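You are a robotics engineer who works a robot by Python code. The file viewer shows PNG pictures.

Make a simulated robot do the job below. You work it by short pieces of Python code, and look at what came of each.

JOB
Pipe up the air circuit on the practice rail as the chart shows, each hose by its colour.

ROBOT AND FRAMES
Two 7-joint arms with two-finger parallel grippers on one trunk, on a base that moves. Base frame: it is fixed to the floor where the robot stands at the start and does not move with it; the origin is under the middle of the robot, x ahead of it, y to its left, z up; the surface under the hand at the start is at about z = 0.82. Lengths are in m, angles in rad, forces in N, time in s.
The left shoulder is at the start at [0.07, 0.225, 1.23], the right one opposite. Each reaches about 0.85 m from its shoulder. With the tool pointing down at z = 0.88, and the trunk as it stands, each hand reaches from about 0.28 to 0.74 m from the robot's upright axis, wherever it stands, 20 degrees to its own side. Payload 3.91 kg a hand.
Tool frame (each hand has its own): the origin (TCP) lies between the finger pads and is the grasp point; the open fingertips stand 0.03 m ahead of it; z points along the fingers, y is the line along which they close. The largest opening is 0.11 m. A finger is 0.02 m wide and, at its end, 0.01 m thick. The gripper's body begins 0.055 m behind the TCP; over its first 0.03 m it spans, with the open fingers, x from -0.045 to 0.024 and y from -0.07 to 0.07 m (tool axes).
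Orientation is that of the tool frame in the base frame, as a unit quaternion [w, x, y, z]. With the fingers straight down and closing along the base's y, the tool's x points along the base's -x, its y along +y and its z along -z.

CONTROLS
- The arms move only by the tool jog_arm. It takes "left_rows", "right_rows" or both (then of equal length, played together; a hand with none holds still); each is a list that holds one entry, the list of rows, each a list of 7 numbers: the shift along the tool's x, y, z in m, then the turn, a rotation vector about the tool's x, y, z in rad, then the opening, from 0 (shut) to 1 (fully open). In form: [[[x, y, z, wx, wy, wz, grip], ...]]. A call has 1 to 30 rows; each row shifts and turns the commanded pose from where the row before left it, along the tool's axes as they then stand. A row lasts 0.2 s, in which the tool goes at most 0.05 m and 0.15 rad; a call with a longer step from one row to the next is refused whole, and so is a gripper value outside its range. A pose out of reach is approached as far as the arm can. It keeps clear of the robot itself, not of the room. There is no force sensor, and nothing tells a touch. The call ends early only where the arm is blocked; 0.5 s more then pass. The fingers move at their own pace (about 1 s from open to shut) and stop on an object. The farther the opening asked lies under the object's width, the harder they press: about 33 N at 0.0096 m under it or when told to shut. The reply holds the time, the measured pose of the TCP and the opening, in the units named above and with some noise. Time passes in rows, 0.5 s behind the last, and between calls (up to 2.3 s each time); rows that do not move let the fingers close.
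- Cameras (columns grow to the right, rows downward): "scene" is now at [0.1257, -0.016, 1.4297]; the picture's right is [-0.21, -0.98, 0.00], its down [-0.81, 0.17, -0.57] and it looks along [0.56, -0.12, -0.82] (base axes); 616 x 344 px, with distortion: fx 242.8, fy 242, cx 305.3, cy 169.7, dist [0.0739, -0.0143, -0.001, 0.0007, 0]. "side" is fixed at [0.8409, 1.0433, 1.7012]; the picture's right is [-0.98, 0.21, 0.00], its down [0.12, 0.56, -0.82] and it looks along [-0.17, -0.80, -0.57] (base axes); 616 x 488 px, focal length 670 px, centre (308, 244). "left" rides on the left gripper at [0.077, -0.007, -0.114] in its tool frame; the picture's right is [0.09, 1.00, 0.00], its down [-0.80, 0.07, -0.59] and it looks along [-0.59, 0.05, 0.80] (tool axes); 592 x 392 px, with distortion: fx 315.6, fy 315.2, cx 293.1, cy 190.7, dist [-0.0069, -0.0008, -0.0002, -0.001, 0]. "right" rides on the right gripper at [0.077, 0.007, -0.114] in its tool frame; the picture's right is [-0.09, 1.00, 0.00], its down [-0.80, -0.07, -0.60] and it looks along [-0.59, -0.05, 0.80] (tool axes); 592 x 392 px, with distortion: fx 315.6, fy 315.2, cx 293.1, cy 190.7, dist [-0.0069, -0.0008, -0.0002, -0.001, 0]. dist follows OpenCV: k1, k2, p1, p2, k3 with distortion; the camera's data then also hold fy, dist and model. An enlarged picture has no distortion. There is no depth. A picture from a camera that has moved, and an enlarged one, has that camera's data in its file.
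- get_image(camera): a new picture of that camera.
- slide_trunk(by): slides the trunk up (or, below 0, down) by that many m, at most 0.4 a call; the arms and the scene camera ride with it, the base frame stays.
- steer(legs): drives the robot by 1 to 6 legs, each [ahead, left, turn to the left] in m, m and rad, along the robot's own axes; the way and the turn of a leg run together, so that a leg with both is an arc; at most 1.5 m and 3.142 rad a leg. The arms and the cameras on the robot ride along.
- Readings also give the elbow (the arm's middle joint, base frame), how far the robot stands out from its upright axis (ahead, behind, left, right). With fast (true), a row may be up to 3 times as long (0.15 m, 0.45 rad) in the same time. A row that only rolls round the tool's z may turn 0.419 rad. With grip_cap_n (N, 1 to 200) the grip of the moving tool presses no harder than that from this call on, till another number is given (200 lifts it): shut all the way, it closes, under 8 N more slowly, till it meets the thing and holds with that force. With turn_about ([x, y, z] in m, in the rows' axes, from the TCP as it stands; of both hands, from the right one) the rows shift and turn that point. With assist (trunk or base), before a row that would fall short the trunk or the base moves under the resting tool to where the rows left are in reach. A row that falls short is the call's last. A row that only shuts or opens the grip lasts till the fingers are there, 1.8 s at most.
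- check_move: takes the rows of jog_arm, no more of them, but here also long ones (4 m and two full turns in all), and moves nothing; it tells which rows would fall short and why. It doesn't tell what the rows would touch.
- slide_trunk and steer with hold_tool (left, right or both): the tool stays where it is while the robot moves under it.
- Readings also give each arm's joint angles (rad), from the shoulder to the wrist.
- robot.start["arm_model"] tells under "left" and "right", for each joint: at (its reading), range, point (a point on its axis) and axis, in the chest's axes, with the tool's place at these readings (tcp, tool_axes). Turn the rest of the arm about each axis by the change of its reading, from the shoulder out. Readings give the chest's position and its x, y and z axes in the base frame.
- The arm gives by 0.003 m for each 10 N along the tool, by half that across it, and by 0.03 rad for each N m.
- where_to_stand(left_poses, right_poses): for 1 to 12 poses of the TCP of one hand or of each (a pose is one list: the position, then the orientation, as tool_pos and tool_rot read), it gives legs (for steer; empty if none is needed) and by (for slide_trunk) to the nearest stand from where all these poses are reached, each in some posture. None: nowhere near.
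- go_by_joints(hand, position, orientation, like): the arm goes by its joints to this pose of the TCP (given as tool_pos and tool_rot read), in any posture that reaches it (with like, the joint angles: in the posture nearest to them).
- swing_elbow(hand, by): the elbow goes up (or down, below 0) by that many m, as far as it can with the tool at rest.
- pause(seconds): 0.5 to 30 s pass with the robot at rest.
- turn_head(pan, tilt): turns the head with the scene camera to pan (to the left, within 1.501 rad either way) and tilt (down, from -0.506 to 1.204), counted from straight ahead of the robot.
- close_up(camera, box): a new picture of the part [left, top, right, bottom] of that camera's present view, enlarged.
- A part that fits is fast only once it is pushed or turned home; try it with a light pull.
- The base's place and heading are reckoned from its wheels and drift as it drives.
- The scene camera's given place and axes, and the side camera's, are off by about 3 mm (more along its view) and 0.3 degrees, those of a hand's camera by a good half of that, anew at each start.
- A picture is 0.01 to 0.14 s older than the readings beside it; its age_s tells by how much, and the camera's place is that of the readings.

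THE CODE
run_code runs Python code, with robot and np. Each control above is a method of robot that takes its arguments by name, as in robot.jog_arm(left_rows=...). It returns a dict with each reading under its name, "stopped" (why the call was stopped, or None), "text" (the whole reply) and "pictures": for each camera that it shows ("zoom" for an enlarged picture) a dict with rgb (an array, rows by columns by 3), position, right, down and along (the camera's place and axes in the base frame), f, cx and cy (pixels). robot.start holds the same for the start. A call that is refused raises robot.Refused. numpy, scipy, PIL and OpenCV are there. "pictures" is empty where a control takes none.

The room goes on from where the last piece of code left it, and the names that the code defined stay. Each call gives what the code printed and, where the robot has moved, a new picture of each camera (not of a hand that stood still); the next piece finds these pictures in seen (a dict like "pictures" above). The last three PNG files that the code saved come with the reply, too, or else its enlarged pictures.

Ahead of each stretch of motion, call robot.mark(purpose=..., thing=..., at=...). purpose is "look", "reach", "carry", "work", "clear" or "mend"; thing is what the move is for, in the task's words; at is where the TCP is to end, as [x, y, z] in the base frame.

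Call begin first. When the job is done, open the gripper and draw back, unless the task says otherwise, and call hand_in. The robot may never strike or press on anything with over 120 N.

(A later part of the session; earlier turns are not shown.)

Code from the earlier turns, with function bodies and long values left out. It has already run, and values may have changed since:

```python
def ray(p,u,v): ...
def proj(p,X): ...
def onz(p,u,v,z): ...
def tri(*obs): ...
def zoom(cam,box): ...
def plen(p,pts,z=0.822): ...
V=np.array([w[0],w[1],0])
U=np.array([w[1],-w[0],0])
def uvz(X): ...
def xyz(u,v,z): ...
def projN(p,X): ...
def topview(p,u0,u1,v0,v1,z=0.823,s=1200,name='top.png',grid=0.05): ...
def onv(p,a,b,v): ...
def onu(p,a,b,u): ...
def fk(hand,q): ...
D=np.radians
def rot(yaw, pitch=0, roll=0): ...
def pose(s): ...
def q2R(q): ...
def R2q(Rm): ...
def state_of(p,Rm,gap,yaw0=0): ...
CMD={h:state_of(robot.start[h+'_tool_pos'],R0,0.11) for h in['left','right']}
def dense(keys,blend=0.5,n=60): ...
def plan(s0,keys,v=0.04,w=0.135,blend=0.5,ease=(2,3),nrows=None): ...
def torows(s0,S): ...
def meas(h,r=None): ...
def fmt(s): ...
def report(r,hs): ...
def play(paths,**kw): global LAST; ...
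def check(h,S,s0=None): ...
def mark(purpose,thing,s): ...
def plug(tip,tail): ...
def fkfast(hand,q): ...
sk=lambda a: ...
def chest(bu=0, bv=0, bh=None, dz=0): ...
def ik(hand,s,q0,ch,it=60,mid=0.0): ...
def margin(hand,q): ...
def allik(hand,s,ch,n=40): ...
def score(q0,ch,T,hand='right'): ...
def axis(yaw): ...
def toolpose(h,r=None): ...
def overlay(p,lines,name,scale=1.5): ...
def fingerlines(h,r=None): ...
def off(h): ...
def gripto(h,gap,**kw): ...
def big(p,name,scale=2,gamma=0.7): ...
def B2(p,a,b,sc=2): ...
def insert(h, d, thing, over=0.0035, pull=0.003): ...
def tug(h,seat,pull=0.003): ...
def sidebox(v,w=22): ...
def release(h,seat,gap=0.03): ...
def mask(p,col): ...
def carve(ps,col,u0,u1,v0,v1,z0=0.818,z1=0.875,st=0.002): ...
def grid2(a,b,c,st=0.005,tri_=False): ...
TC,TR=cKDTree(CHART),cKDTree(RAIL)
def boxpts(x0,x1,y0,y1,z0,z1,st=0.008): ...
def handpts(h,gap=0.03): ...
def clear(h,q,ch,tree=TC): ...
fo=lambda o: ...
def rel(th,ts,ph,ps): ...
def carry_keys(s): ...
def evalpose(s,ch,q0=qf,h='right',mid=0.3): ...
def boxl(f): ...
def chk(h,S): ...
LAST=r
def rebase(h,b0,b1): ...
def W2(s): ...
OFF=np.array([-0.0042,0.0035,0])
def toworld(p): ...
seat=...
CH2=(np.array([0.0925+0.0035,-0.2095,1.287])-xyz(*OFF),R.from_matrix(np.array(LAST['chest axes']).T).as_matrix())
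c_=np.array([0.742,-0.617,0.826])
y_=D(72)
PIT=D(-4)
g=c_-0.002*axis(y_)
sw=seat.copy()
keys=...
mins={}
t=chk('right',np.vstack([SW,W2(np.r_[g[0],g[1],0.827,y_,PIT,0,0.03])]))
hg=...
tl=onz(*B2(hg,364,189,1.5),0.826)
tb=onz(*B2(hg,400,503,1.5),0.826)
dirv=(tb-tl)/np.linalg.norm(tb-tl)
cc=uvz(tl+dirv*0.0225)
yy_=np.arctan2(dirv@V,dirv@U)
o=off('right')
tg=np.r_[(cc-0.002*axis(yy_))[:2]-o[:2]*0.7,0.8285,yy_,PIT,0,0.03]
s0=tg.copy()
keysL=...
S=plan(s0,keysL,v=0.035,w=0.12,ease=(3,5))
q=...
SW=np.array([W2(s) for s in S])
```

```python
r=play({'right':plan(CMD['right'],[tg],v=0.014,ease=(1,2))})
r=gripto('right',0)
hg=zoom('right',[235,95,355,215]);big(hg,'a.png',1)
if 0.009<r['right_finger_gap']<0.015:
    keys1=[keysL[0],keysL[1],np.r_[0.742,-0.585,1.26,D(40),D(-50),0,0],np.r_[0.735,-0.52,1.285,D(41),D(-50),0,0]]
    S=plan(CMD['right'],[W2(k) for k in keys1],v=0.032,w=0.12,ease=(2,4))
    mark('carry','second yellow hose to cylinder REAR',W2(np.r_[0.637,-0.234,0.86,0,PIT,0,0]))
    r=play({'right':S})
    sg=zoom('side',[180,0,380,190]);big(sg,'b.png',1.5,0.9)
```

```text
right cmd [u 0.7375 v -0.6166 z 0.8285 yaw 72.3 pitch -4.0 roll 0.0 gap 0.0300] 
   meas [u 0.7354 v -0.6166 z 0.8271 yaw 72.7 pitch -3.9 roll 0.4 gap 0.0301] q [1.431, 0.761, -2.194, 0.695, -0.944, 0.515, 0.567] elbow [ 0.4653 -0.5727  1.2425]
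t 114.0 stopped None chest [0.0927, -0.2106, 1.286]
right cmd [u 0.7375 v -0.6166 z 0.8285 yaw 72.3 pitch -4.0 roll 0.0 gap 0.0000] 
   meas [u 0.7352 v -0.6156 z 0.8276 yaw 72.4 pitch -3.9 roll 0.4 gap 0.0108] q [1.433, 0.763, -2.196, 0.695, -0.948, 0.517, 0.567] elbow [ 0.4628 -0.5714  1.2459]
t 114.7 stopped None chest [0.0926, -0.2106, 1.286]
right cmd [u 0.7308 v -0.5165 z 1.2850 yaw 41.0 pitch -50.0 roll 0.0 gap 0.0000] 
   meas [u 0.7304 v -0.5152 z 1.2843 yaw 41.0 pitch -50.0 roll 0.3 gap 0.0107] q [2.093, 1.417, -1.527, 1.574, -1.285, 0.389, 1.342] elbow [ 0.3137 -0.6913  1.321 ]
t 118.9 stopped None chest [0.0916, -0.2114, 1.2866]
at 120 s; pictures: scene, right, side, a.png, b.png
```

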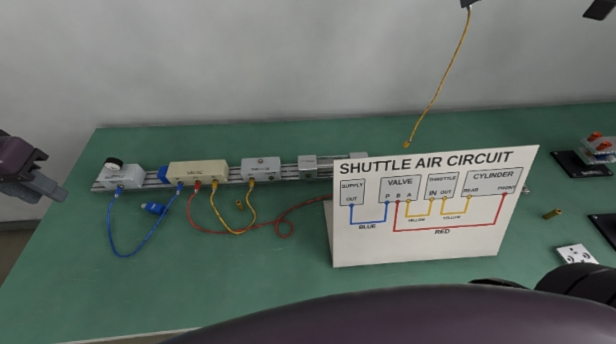

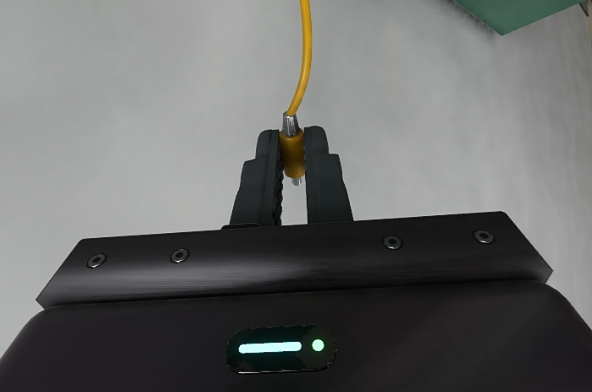

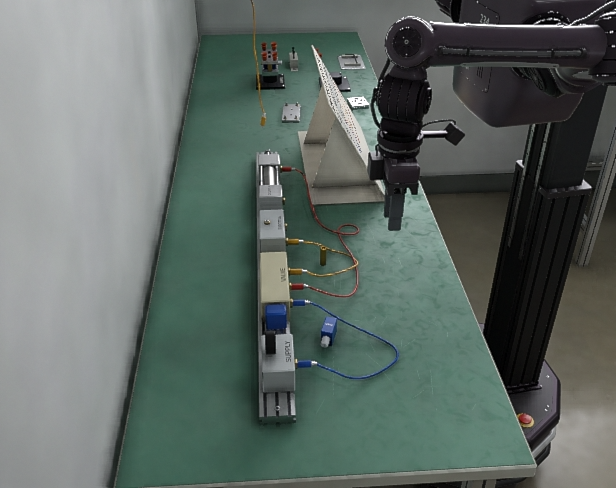

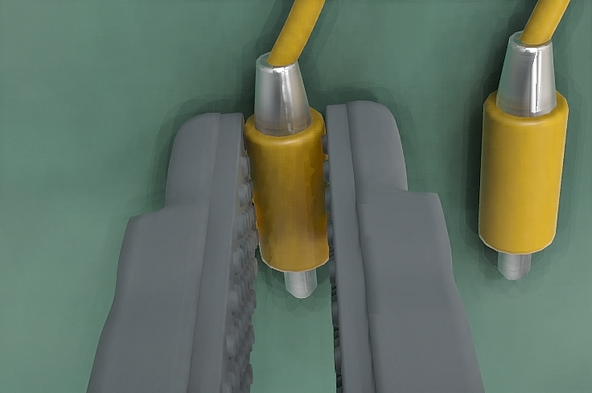

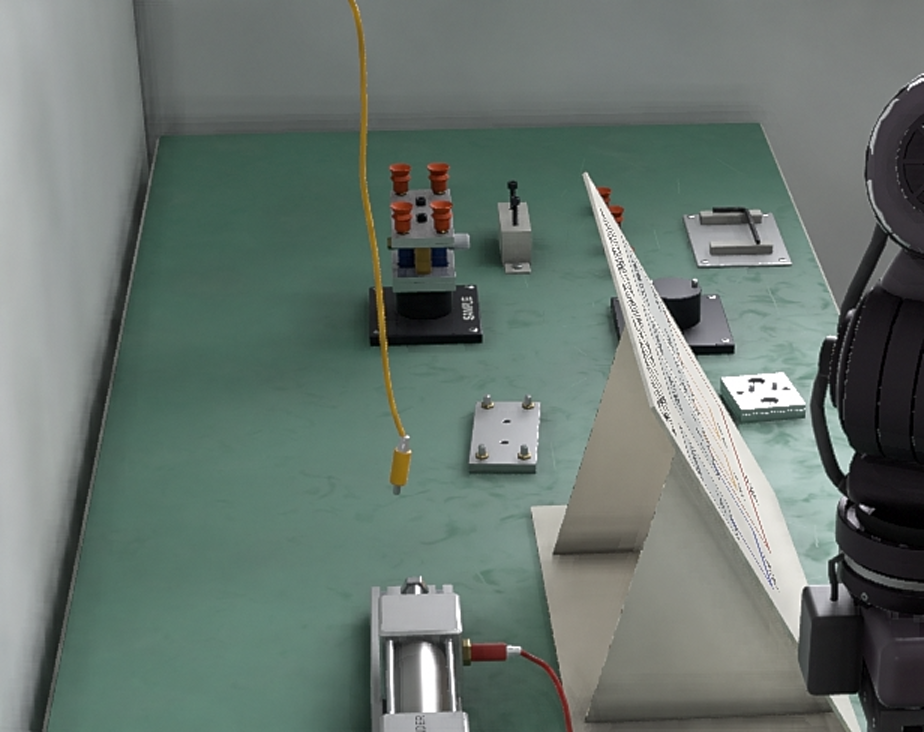

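```python
pa=zoom('side',[243,100,283,132]);pb=toworld(zoom('scene',[386,128,431,156]));big(pa,'a.png',1,1);big(pb,'b.png',1,1)
print(uvz(tri((seen['side'],263,127),(toworld(seen['scene']),404,148))[0]))
```

```text
[ 0.6953 -0.5244  0.9195]
at 121 s; pictures: a.png, b.png
```

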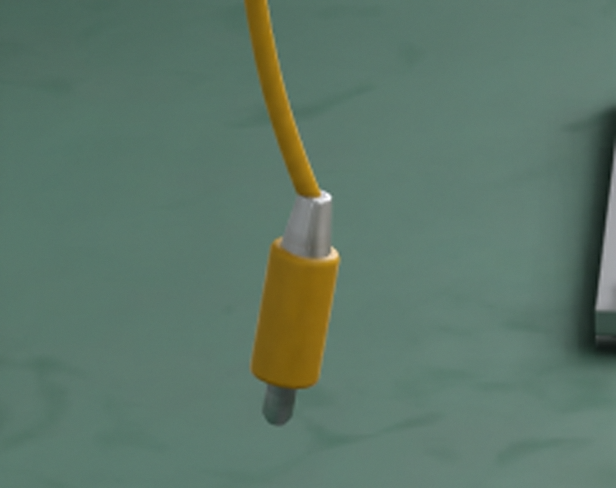

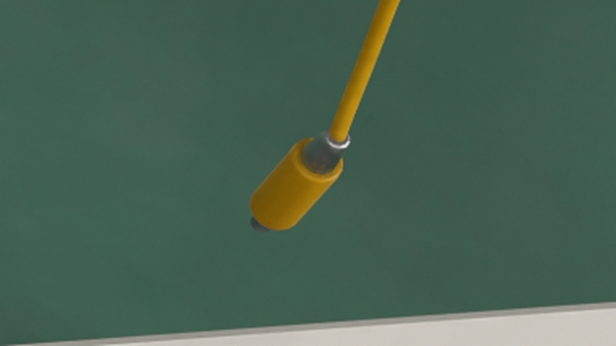

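```python
s0=CMD['right'].copy();s0[:3]-=OFF
keysA=[np.r_[0.72,-0.36,1.292,D(45),D(-48),0,0],np.r_[0.665,-0.17,1.292,D(58),D(-40),0,0],np.r_[0.44,-0.03,1.265,D(80),D(-20),0,0],np.r_[0.415,-0.01,1.195,D(80),D(-16),0,0]]
endR=np.r_[0.617,-0.2335,0.8612,0,PIT,0,0]
keysB=[np.r_[0.43,-0.025,1.155,D(76),D(-14),0,0],np.r_[0.495,-0.10,1.07,D(50),D(-8),0,0],np.r_[0.575,-0.195,0.93,D(12),PIT,0,0],np.r_[0.606,-0.2335,0.872,0,PIT,0,0],endR]
SA=plan(s0,keysA,v=0.034,w=0.12,ease=(4,6));SB=plan(SA[-1],keysB,v=0.024,w=0.12,ease=(2,4))
q=np.array(LAST['right_joint angles'])
for s in np.vstack([SA[::3],SB[::2],SB[-1:]]):
    q,e,W=ik('right',s,q,CH2,mid=0.1,it=40);print(s[:3],'%.3f'%e,'m %.2f'%margin('right',q),np.round(q,2),'%.3f'%min(clear('right',q,CH2).values()))
print(len(SA),len(SB))
wS=lambda S:np.array([W2(s) for s in S])
print(chk('right',wS(np.vstack([SA[1::2],SB[1::2],SB[-1]+np.r_[0.026,0,0,0,0,0,0]]))))
for pk in[(0.41,-0.04,140),(0.38,-0.02,140),(0.40,-0.03,180),(0.40,-0.05,100)]:
    print(pk,chk('right',wS(np.vstack([SA[3::4],SB[3::4],SB[-1:],[[0.61,-0.23,0.93,0,PIT,0,0.03],[0.5,-0.12,0.93,D(pk[2]/2),PIT,0,0.03],[pk[0],pk[1],0.89,D(pk[2]),D(-6),0,0.03],[pk[0],pk[1],0.827,D(pk[2]),D(-6),0,0.03]]])))[:200])
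```

```text
[ 0.7344 -0.5133  1.2853] 0.000 m 0.19 [ 2.13  1.42 -1.57  1.58 -1.27  0.39  1.35] 0.216
[ 0.7287 -0.4526  1.2879] 0.000 m 0.25 [ 2.15  1.36 -1.6   1.71 -1.22  0.36  1.51] 0.221
[ 0.7141 -0.352   1.2912] 0.000 m 0.31 [ 2.18  1.21 -1.63  1.83 -1.16  0.31  1.73] 0.230
[ 0.6887 -0.2532  1.2919] 0.000 m 0.35 [ 2.21  0.98 -1.66  1.85 -1.12  0.32  1.89] 0.230
[ 0.6353 -0.1667  1.2878] 0.000 m 0.37 [ 2.27  0.75 -1.68  1.86 -1.1   0.4   2.02] 0.233
[ 0.5562 -0.1023  1.2789] 0.000 m 0.38 [ 2.35  0.54 -1.67  1.9  -1.08  0.51  2.15] 0.244
[ 0.4711 -0.0489  1.2619] 0.000 m 0.41 [ 2.41  0.31 -1.62  1.89 -1.05  0.62  2.27] 0.276
[ 0.4244 -0.0175  1.2213] 0.000 m 0.46 [ 2.41  0.13 -1.62  1.89 -1.01  0.61  2.36] 0.292
[ 0.415 -0.01   1.195] 0.000 m 0.47 [ 2.39  0.07 -1.65  1.9  -0.98  0.57  2.4 ] 0.284
[ 0.4176 -0.0126  1.188 ] 0.000 m 0.47 [ 2.39  0.07 -1.66  1.9  -0.97  0.56  2.41] 0.277
[ 0.4328 -0.0287  1.1549] 0.000 m 0.48 [ 2.34  0.08 -1.73  1.94 -0.97  0.5   2.46] 0.241
[ 0.4558 -0.0547  1.1214] 0.000 m 0.45 [ 2.29  0.1  -1.8   1.97 -1.    0.43  2.55] 0.195
[ 0.4792 -0.0819  1.0895] 0.000 m 0.36 [ 2.23  0.14 -1.87  1.98 -1.03  0.37  2.64] 0.150
[ 0.5014 -0.1078  1.056 ] 0.000 m 0.28 [ 2.14  0.18 -1.93  1.98 -1.05  0.29  2.72] 0.107
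[ 0.5226 -0.1328  1.0214] 0.000 m 0.22 [ 2.04  0.22 -1.97  1.95 -1.09  0.21  2.79] 0.069
[ 0.543 -0.157  0.986] 0.000 m 0.16 [ 1.92  0.28 -2.    1.9  -1.12  0.12  2.84] 0.042
[ 0.5631 -0.181   0.9505] 0.000 m 0.13 [ 1.8   0.34 -2.    1.83 -1.16  0.04  2.87] 0.020
[ 0.583  -0.205   0.9149] 0.000 m 0.11 [ 1.67  0.4  -1.97  1.75 -1.18 -0.04  2.89] 0.032
[ 0.6008 -0.2261  0.8824] 0.000 m 0.13 [ 1.55  0.45 -1.93  1.66 -1.18 -0.12  2.87] 0.014
[ 0.6136 -0.2335  0.8645] 0.000 m 0.17 [ 1.49  0.46 -1.9   1.59 -1.18 -0.15  2.83] 0.018
[ 0.617  -0.2335  0.8612] 0.000 m 0.19 [ 1.46  0.46 -1.88  1.56 -1.19 -0.16  2.81] 0.021
25 22
every row is in reach
(0.41, -0.04, 140) every row is in reach
(0.38, -0.02, 140) every row is in reach
(0.4, -0.03, 180) every row is in reach
(0.4, -0.05, 100) every row is in reach
at 121 s; pictures: scene, side
```

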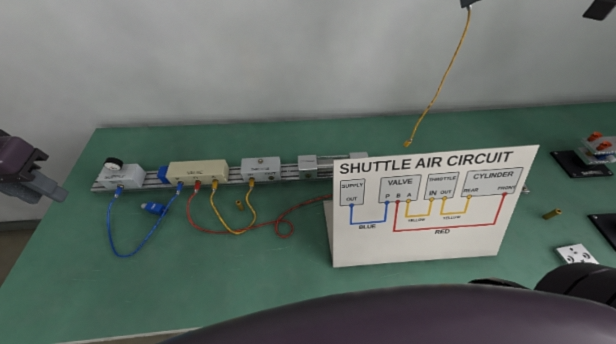

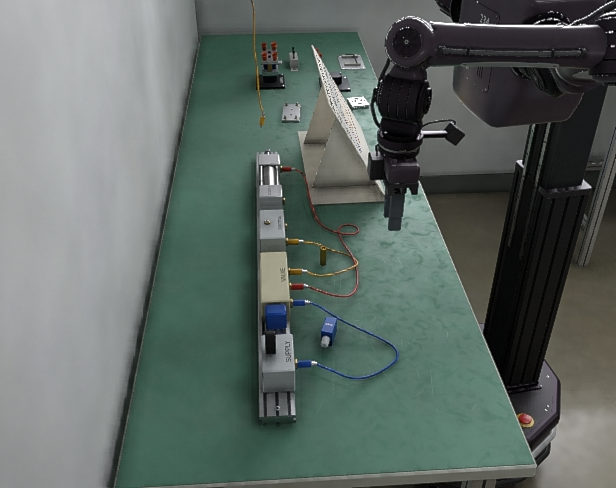

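```python
RL=D(-10)
endR=np.r_[0.617,-0.2335,0.8612,0,PIT,RL,0]
keysB=[np.r_[0.43,-0.025,1.155,D(76),D(-14),0,0],np.r_[0.50,-0.095,1.06,D(50),D(-8),0,0],np.r_[0.585,-0.175,0.925,D(14),PIT,RL*0.6,0],np.r_[0.609,-0.2315,0.872,0,PIT,RL,0],endR]
SB=plan(SA[-1],keysB,v=0.024,w=0.12,ease=(2,4))
q=np.array([2.39,0.07,-1.65,1.9,-0.98,0.57,2.4])
for s in np.vstack([SB[8::2],SB[-1:]]):
    q,e,W=ik('right',s,q,CH2,mid=0.1,it=40);print(s[:3],'%.3f'%e,'m %.2f'%margin('right',q),np.round(q,2),fo(clear('right',q,CH2)))
t=chk('right',wS(np.vstack([SA[1::2],SB[1::2],SB[-1]+np.r_[0.026,0,0,0,0,0,0]])));print(t)
if 'every row' in t:
    r=play({'right':wS(SA)})
```

```text
[ 0.504  -0.0983  1.0518] 0.000 m 0.31 [ 2.14  0.13 -1.94  1.94 -1.05  0.29  2.7 ] fing 0.152 body 0.115 cam 0.164 wrist 0.159 fore 0.250 upper 0.279
[ 0.5272 -0.1205  1.0165] 0.000 m 0.23 [ 2.04  0.15 -1.98  1.9  -1.09  0.21  2.77] fing 0.127 body 0.083 cam 0.139 wrist 0.125 fore 0.214 upper 0.259
[ 0.5499 -0.1421  0.9806] 0.000 m 0.17 [ 1.93  0.17 -2.01  1.82 -1.15  0.13  2.83] fing 0.108 body 0.062 cam 0.116 wrist 0.097 fore 0.177 upper 0.233
[ 0.5716 -0.1651  0.9451] 0.000 m 0.12 [ 1.81  0.19 -2.03  1.72 -1.2   0.06  2.88] fing 0.098 body 0.047 cam 0.095 wrist 0.078 fore 0.140 upper 0.202
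[ 0.591  -0.1915  0.9107] 0.000 m 0.09 [ 1.69  0.22 -2.02  1.62 -1.25 -0.    2.91] fing 0.100 body 0.046 cam 0.076 wrist 0.066 fore 0.104 upper 0.168
[ 0.6047 -0.2202  0.882 ] 0.000 m 0.06 [ 1.59  0.26 -2.01  1.54 -1.28 -0.07  2.94] fing 0.064 body 0.057 cam 0.063 wrist 0.049 fore 0.074 upper 0.140
[ 0.6142 -0.2328  0.8649] 0.000 m 0.08 [ 1.54  0.27 -1.99  1.47 -1.29 -0.1   2.92] fing 0.047 body 0.071 cam 0.059 wrist 0.047 fore 0.059 upper 0.124
[ 0.617  -0.2335  0.8612] 0.000 m 0.10 [ 1.52  0.27 -1.98  1.45 -1.3  -0.11  2.9 ] fing 0.045 body 0.076 cam 0.059 wrist 0.049 fore 0.056 upper 0.119
every row is in reach
right cmd [u 0.4108 v -0.0065 z 1.1950 yaw 80.0 pitch -16.0 roll 0.0 gap 0.0000] 
   meas [u 0.4086 v -0.0050 z 1.1936 yaw 80.1 pitch -16.0 roll 0.1 gap 0.0107] q [2.232, 0.061, -1.503, 1.866, -1.194, 0.48, 2.323] elbow [ 0.4491 -0.3769  1.4702]
t 126.7 stopped None chest [0.0924, -0.2071, 1.2862]
at 127 s; pictures: scene, right, side
```

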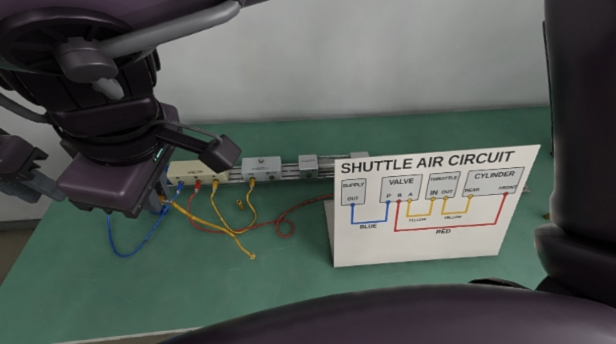

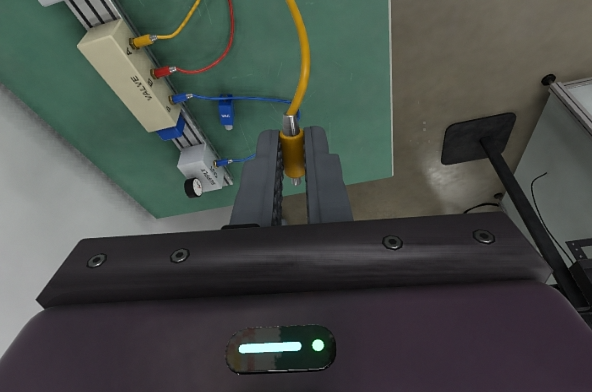

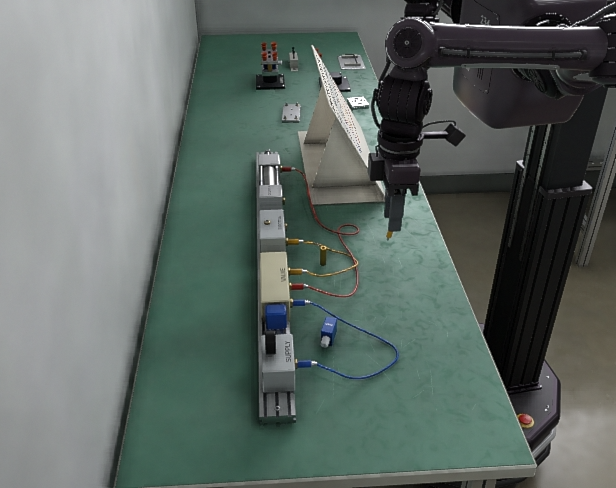

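```python
print(uvz(tri((seen['side'],388.5,240),(toworld(seen['scene']),251,259))[0]))
SBw=plan(CMD['right'],[W2(k) for k in keysB],v=0.022,w=0.12,ease=(2,4))
t=chk('right',SBw);print(len(SBw),t)
if 'every row' in t:
    r=play({'right':SBw})
    print(fo(clear('right',np.array(r['right_joint angles']),CH2)))
    h1=toworld(zoom('right',[250,155,340,225]));s1=zoom('side',sidebox(-0.234,19));big(h1,'a.png');big(s1,'b.png')
```

```text
[ 0.4224 -0.071   0.8461]
24 every row is in reach
right cmd [u 0.6128 v -0.2300 z 0.8612 yaw 0.0 pitch -4.0 roll -10.0 gap 0.0000] 
   meas [u 0.6113 v -0.2287 z 0.8594 yaw 0.3 pitch -4.0 roll -9.9 gap 0.0107] q [1.609, 0.232, -2.108, 1.487, -1.199, -0.021, 2.96] elbow [ 0.5177 -0.4211  1.284 ]
t 135.1 stopped None chest [0.0931, -0.2089, 1.2851]
fing 0.046 body 0.073 cam 0.060 wrist 0.048 fore 0.061 upper 0.143
at 136 s; pictures: scene, right, side, a.png, b.png
```

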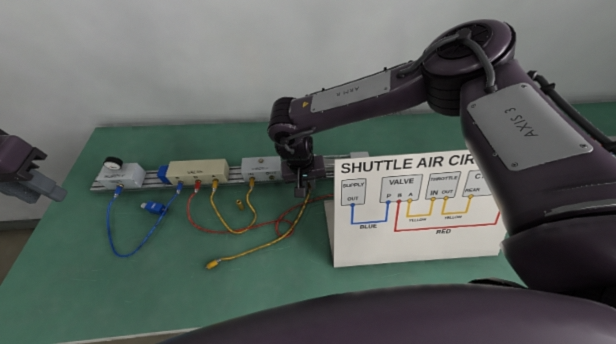

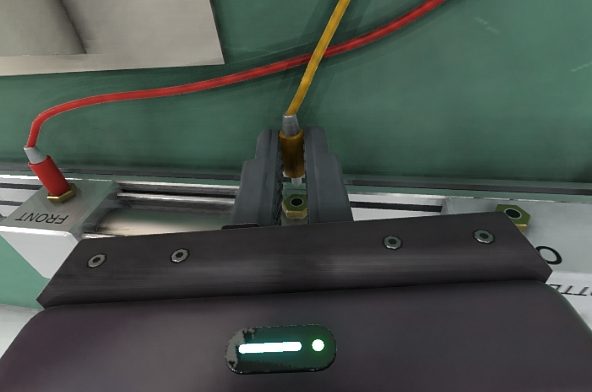

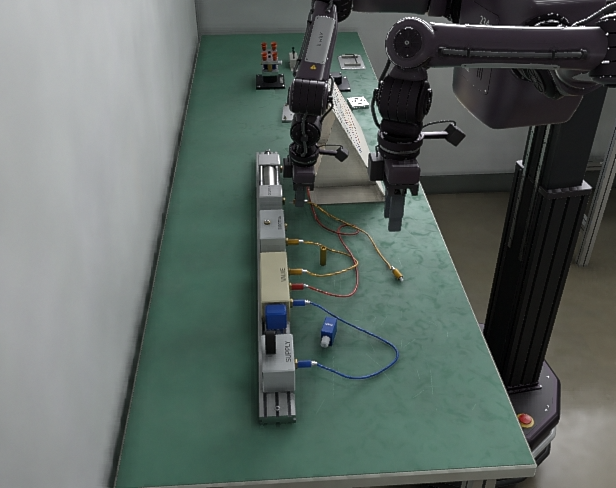

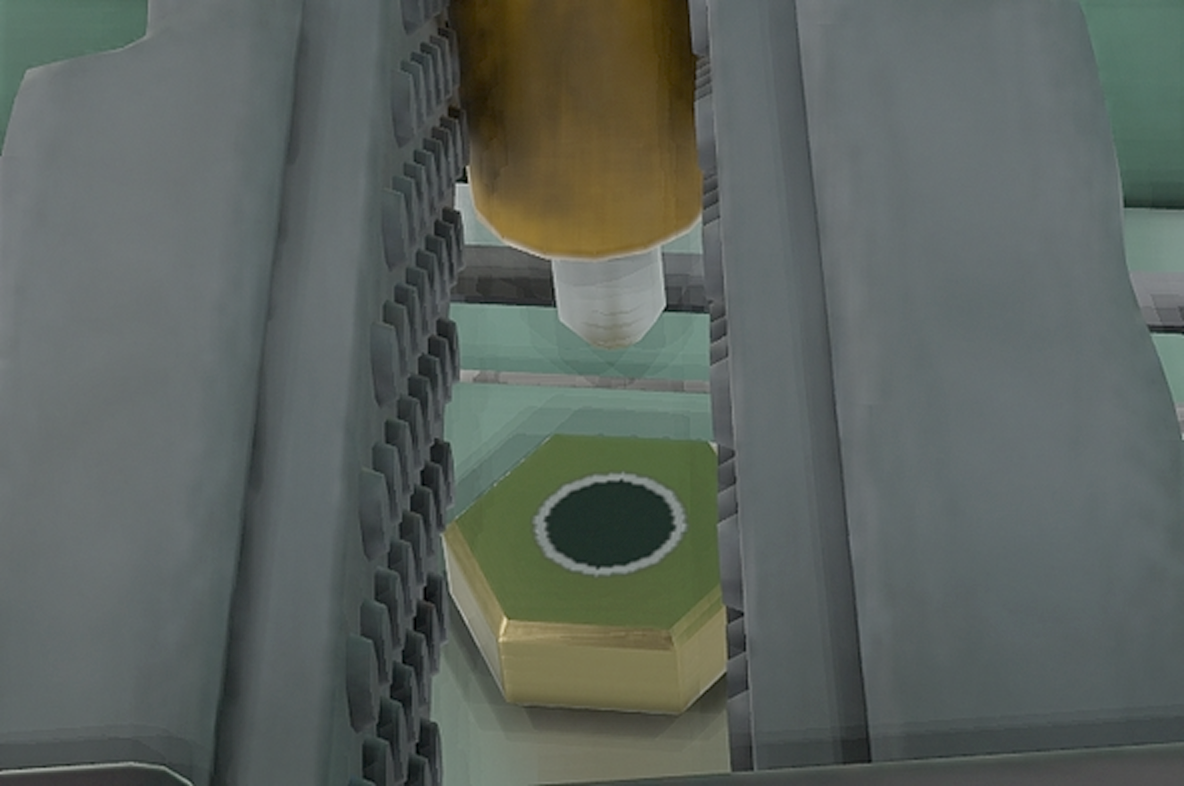

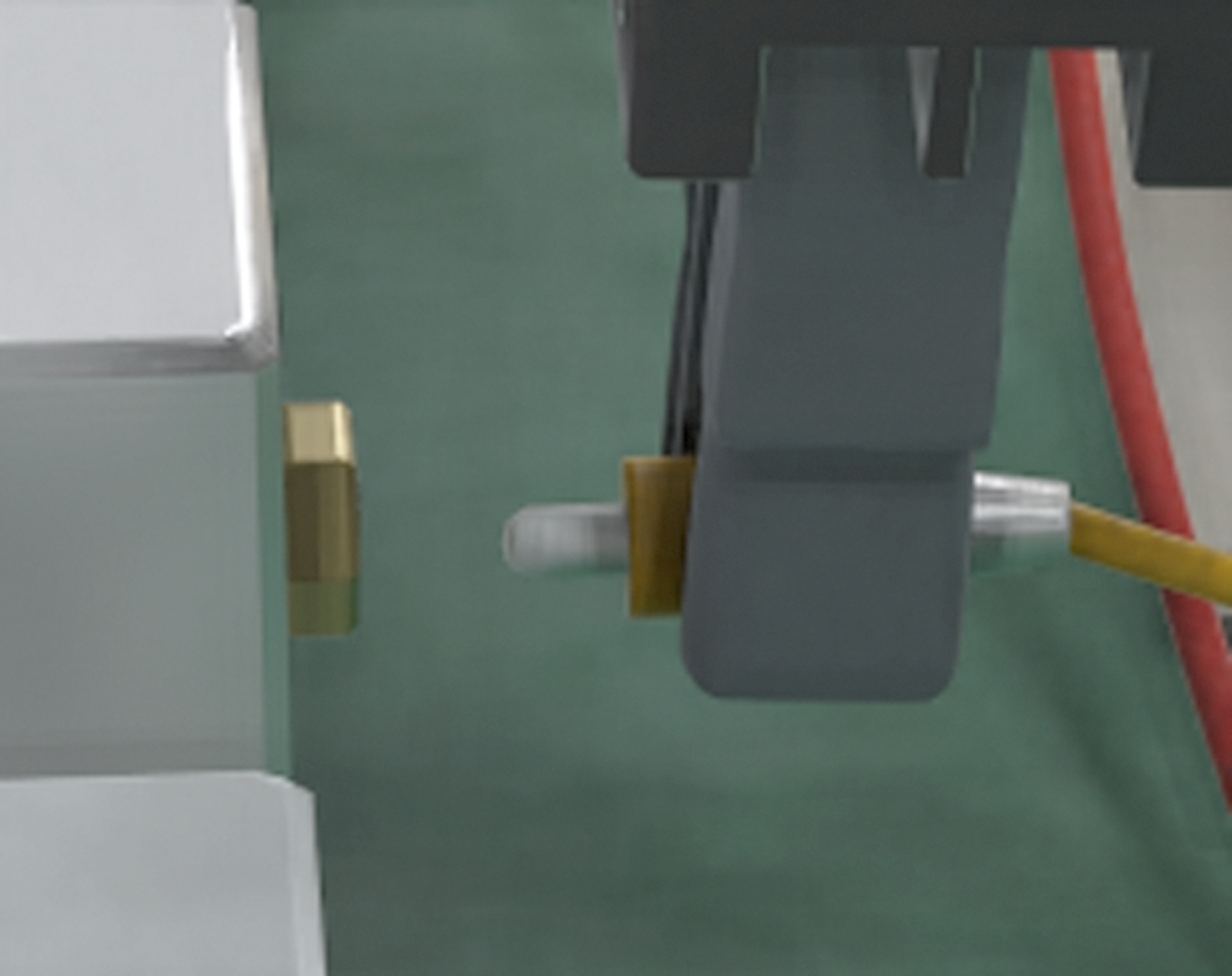

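```python
d=rel((610,294),(537,540),(610,524),(358,518))
if np.abs(d[1:]).max()<0.003:
    seat=insert('right',d,'second yellow hose into cylinder REAR',over=0.0075)
    s1=zoom('side',sidebox(-0.234,19));big(s1,'a.png',1)
```

```text
tip [ 0.6361 -0.2322  0.8573] [0.0005 0.0005] port [ 0.6497 -0.2329  0.8594] [0.0004 0.0004] port-tip [13.5518 -0.7115  2.0657]
right cmd [u 0.6406 v -0.2307 z 0.8633 yaw 0.0 pitch -4.0 roll -10.0 gap 0.0000] 
   meas [u 0.6318 v -0.2301 z 0.8624 yaw 0.5 pitch -2.8 roll -10.2 gap 0.0107] q [1.6, 0.199, -2.11, 1.367, -1.21, 0.038, 2.878] elbow [ 0.5169 -0.4135  1.284 ]
t 138.5 stopped None chest [0.0887, -0.2086, 1.2861]
at 139 s; pictures: scene, right, side, a.png
```

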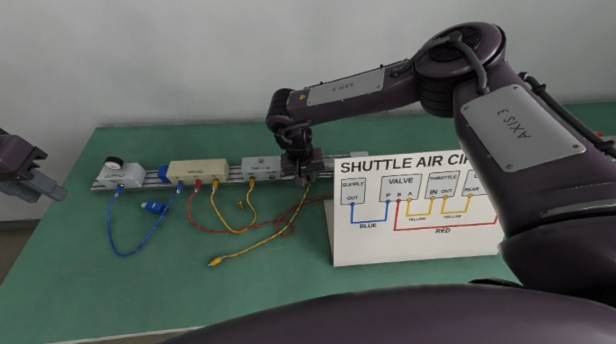

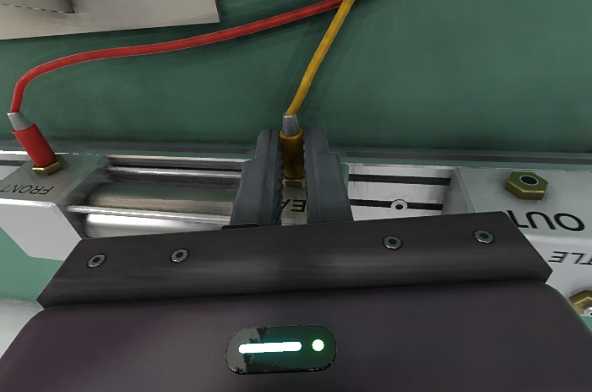

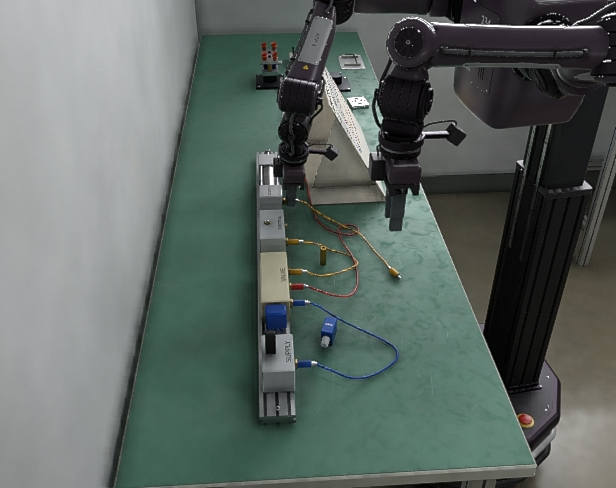

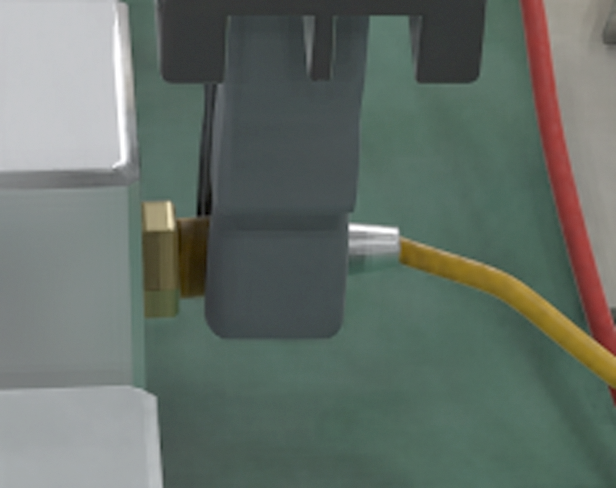

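```python
s2=zoom('side',sidebox(-0.234,12));big(s2,'a.png',2)
print('nut',onv(s1,179,259,-0.233),'tail',onv(s1,400,246,-0.233))
h2=zoom('right',[255,140,335,205]);big(h2,'b.png',1.5)
```

```text
nut [ 0.6494 -0.233   0.8588] tail [ 0.6155 -0.233   0.8597]
at 139 s; pictures: a.png, b.png
```

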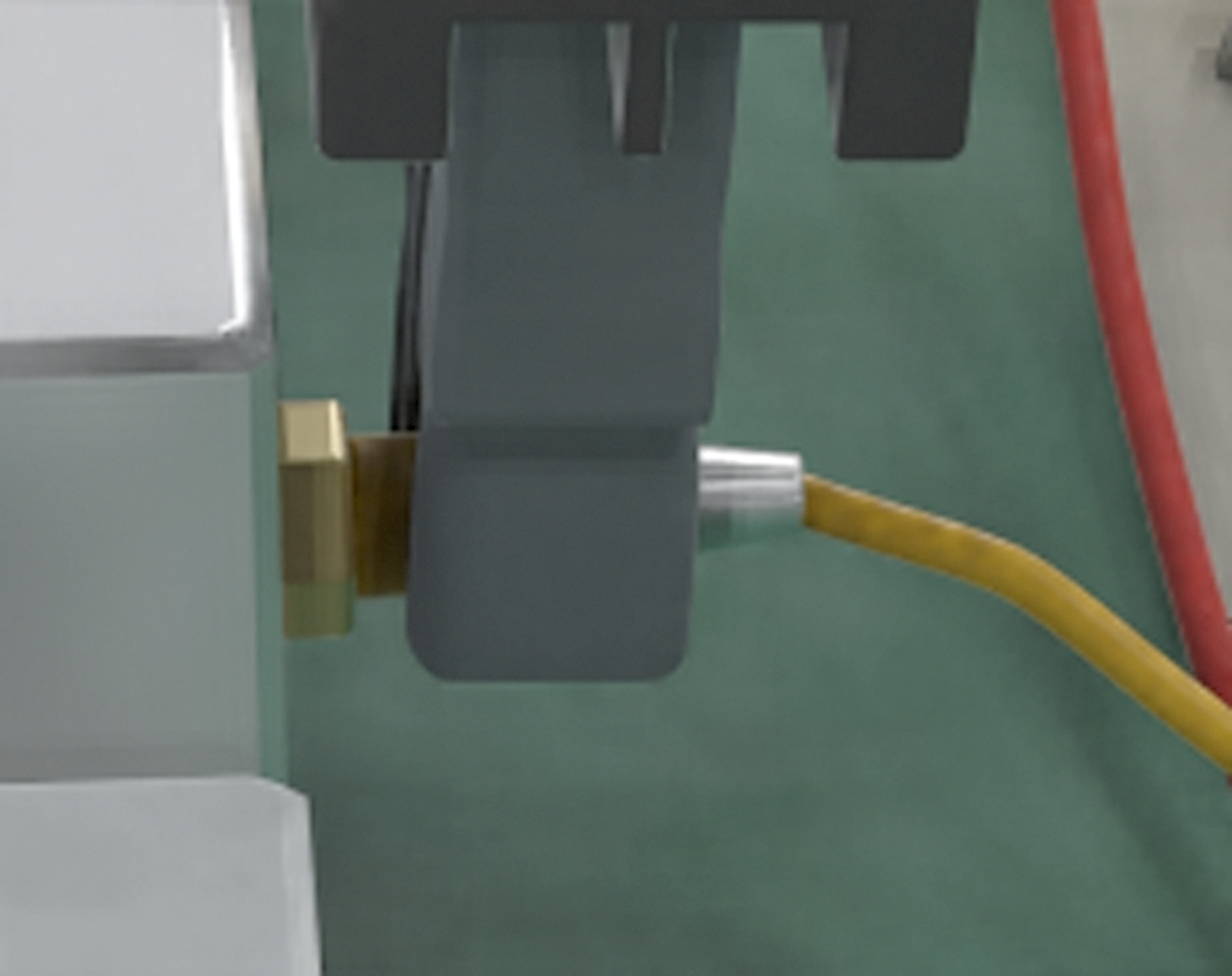

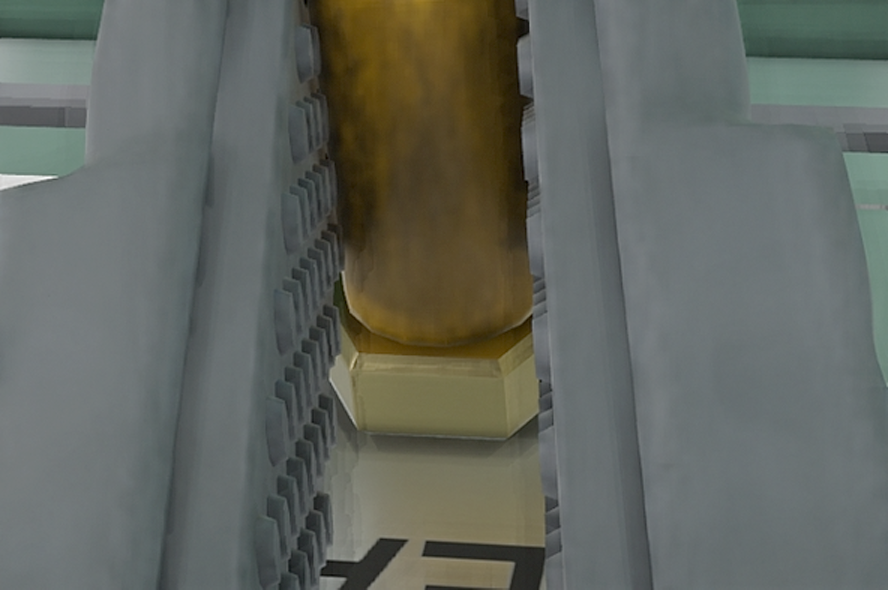

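```python
tug('right',seat,0.004)
s2=zoom('side',sidebox(-0.234,19));big(s2,'a.png',1)
pa=zoom('side',[374,256,416,290]);pb=toworld(zoom('scene',[195,248,237,275]));big(pa,'b.png',1,1);big(pb,'c.png',1,1)
```

```text
right cmd [u 0.6291 v -0.2307 z 0.8633 yaw 0.0 pitch -4.0 roll -10.0 gap 0.0000] 
   meas [u 0.6309 v -0.2296 z 0.8611 yaw 0.3 pitch -4.4 roll -10.1 gap 0.0107] q [1.606, 0.218, -2.105, 1.414, -1.206, -0.003, 2.908] elbow [ 0.5168 -0.4167  1.2848]
t 139.4 stopped None chest [0.0951, -0.2099, 1.285]
at 139 s; pictures: scene, side, a.png, b.png, c.png
```

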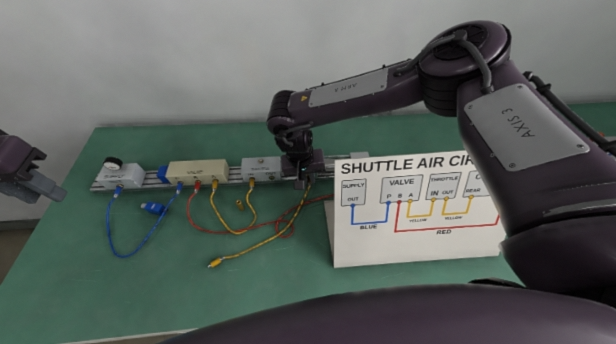

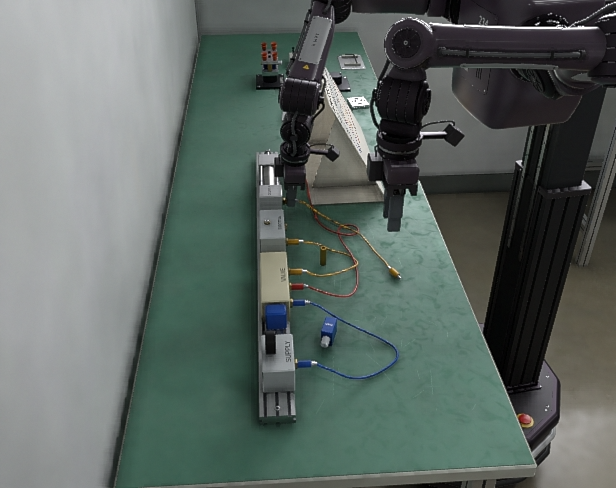

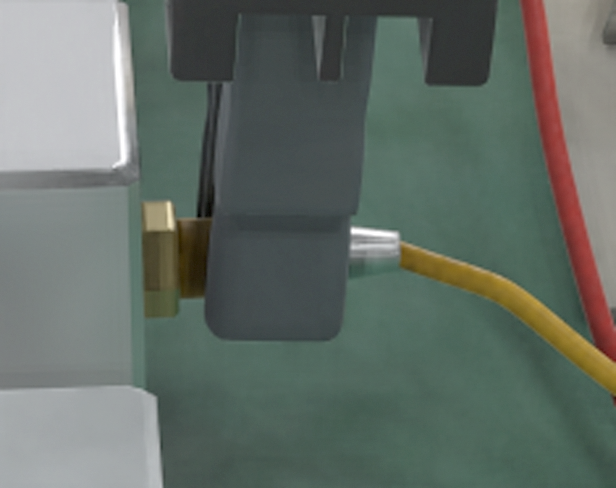

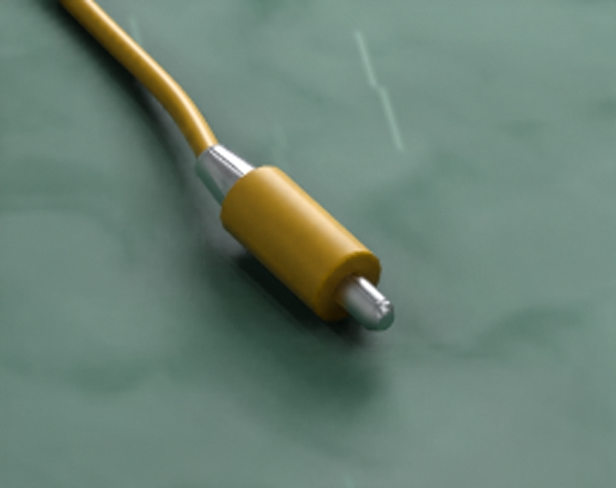

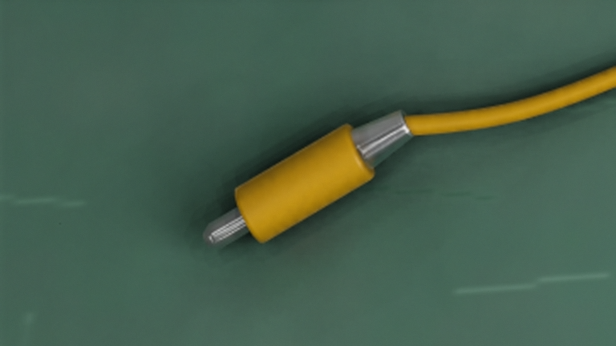

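```python
a,e=tri((pa,382,317),(pb,207,239));b,e2=tri((pa,208,158),(pb,408,124));print(e,e2)
c_,y_=plug(a,b);print(c_,np.degrees(y_),np.linalg.norm(a-b))
PIT=D(-8)
g=c_-0.002*axis(y_);tg=W2(np.r_[g[0],g[1],0.8280,y_,PIT,0,0.032])
s=seat.copy();s[6]=0.028
keys=[s+np.r_[-0.003,0.01,0.058,D(3),0,0,0],W2(np.r_[0.56,-0.10,0.94,y_*0.45,PIT,D(-4),0.032]),W2(np.r_[g[0],g[1],0.89,y_,PIT,0,0.032]),tg]
end=W2(np.r_[0.618,-0.1205,0.8622,0,PIT,0,0])
def carry_keys(s):return [s+np.r_[0.002,-0.012,0.04,D(-8),0,0,0],W2(np.r_[0.475,-0.085,0.89,D(52),PIT,0,0]),W2(np.r_[0.575,-0.1205,0.868,D(2),PIT,0,0]),end]
S=plan(s,keys,v=0.03,w=0.14,ease=(2,4));S2=plan(tg,carry_keys(tg),v=0.022,w=0.13)
q=np.array(LAST['right_joint angles']);mins={}
for s_ in np.vstack([S,S2]):
    w_=s_.copy();w_[:3]-=OFF
    q,e,W=ik('right',w_,q,CH2,mid=0.05,it=30);o=clear('right',q,CH2);o['rail']=min(clear('right',q,CH2,TR).values());o['err']=-e;o['marg']=margin('right',q)
    for k,v in o.items():mins[k]=min(mins.get(k,9),v)
print(fo(mins))
t=chk('right',np.vstack([S[1::2],S[-1:],S2[1::2],end+np.r_[0.026,0,0,0,0,0,0]]));print(t)
if 'every row' in t and min(mins[k] for k in('cam','fore','wrist','body'))>0.02:
    mark('clear','second yellow hose, first plug',keys[0])
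    release('right',seat,0.028)
    mark('reach','second yellow hose, second plug',tg)
    r=play({'right':plan(CMD['right'],keys,v=0.03,w=0.14,ease=(2,4))})
    hg=zoom('right',[220,70,370,190]);big(hg,'c.png',1,1)
```

```text
[0.0004 0.0004] [0.0004 0.0004]
[0.4265 0.0216 0.8259] 117.15186807662018 0.04294344224762387
fing 0.066 body 0.060 cam 0.061 wrist 0.060 fore 0.054 upper 0.077 rail 0.010 err -0.000 marg 0.055
every row is in reach
right cmd [u 0.6321 v -0.2307 z 0.8633 yaw 0.0 pitch -4.0 roll -10.0 gap 0.0280] 
   meas [u 0.6311 v -0.2285 z 0.8614 yaw 0.3 pitch -3.8 roll -10.0 gap 0.0277] q [1.604, 0.215, -2.103, 1.401, -1.21, 0.009, 2.899] elbow [ 0.5151 -0.4151  1.2835]
t 140.3 stopped None chest [0.092, -0.2092, 1.2864]
right cmd [u 0.4232 v 0.0233 z 0.8280 yaw 117.2 pitch -8.0 roll 0.0 gap 0.0320] 
   meas [u 0.4217 v 0.0242 z 0.8265 yaw 117.4 pitch -8.3 roll 0.2 gap 0.0317] q [1.443, -0.293, -2.054, 1.342, -0.969, 0.014, 1.319] elbow [ 0.4789 -0.2694  1.2396]
t 145.0 stopped None chest [0.0911, -0.2075, 1.2867]
at 145 s; pictures: scene, right, side, c.png
```

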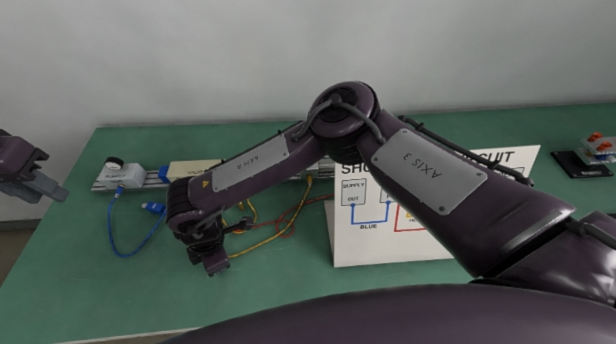

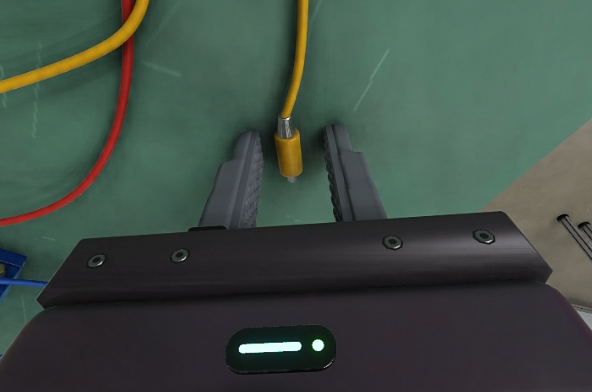

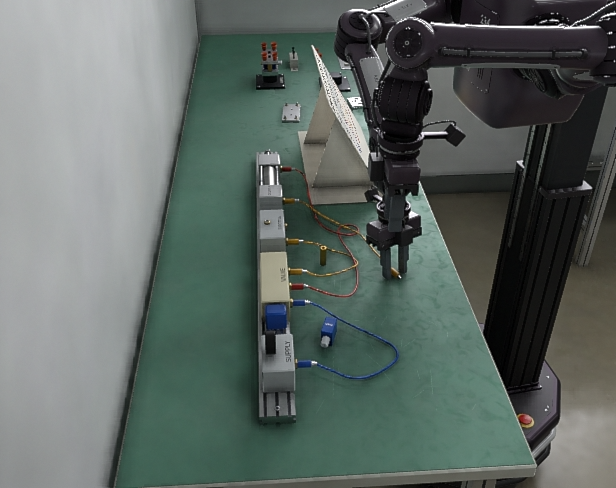

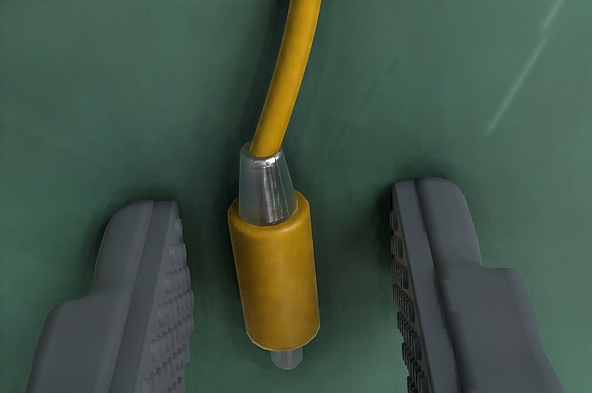

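```python
r=gripto('right',0)
if 0.009<r['right_finger_gap']<0.015:
    s=CMD['right'].copy()
    mark('carry','second yellow hose to throttle OUT',end+np.r_[0.02,0,0,0,0,0,0])
    r=play({'right':plan(s,carry_keys(s),v=0.022,w=0.13)})
    h1=toworld(zoom('right',[250,155,340,225]));s1=zoom('side',sidebox(-0.121,19));big(h1,'a.png');big(s1,'b.png')
```

```text
right cmd [u 0.4232 v 0.0233 z 0.8280 yaw 117.2 pitch -8.0 roll 0.0 gap 0.0000] 
   meas [u 0.4216 v 0.0242 z 0.8267 yaw 117.4 pitch -8.3 roll 0.2 gap 0.0108] q [1.445, -0.295, -2.054, 1.34, -0.969, 0.017, 1.319] elbow [ 0.4769 -0.2669  1.242 ]
t 145.9 stopped None chest [0.091, -0.2075, 1.2867]
right cmd [u 0.6138 v -0.1170 z 0.8622 yaw 0.0 pitch -8.0 roll 0.0 gap 0.0000] 
   meas [u 0.6114 v -0.1149 z 0.8592 yaw 0.2 pitch -7.8 roll -0.3 gap 0.0108] q [1.377, 0.124, -1.77, 1.304, -1.269, -0.265, 2.88] elbow [ 0.5107 -0.3877  1.2263]
t 150.3 stopped None chest [0.0921, -0.2077, 1.2877]
at 150 s; pictures: scene, right, side, a.png, b.png
```

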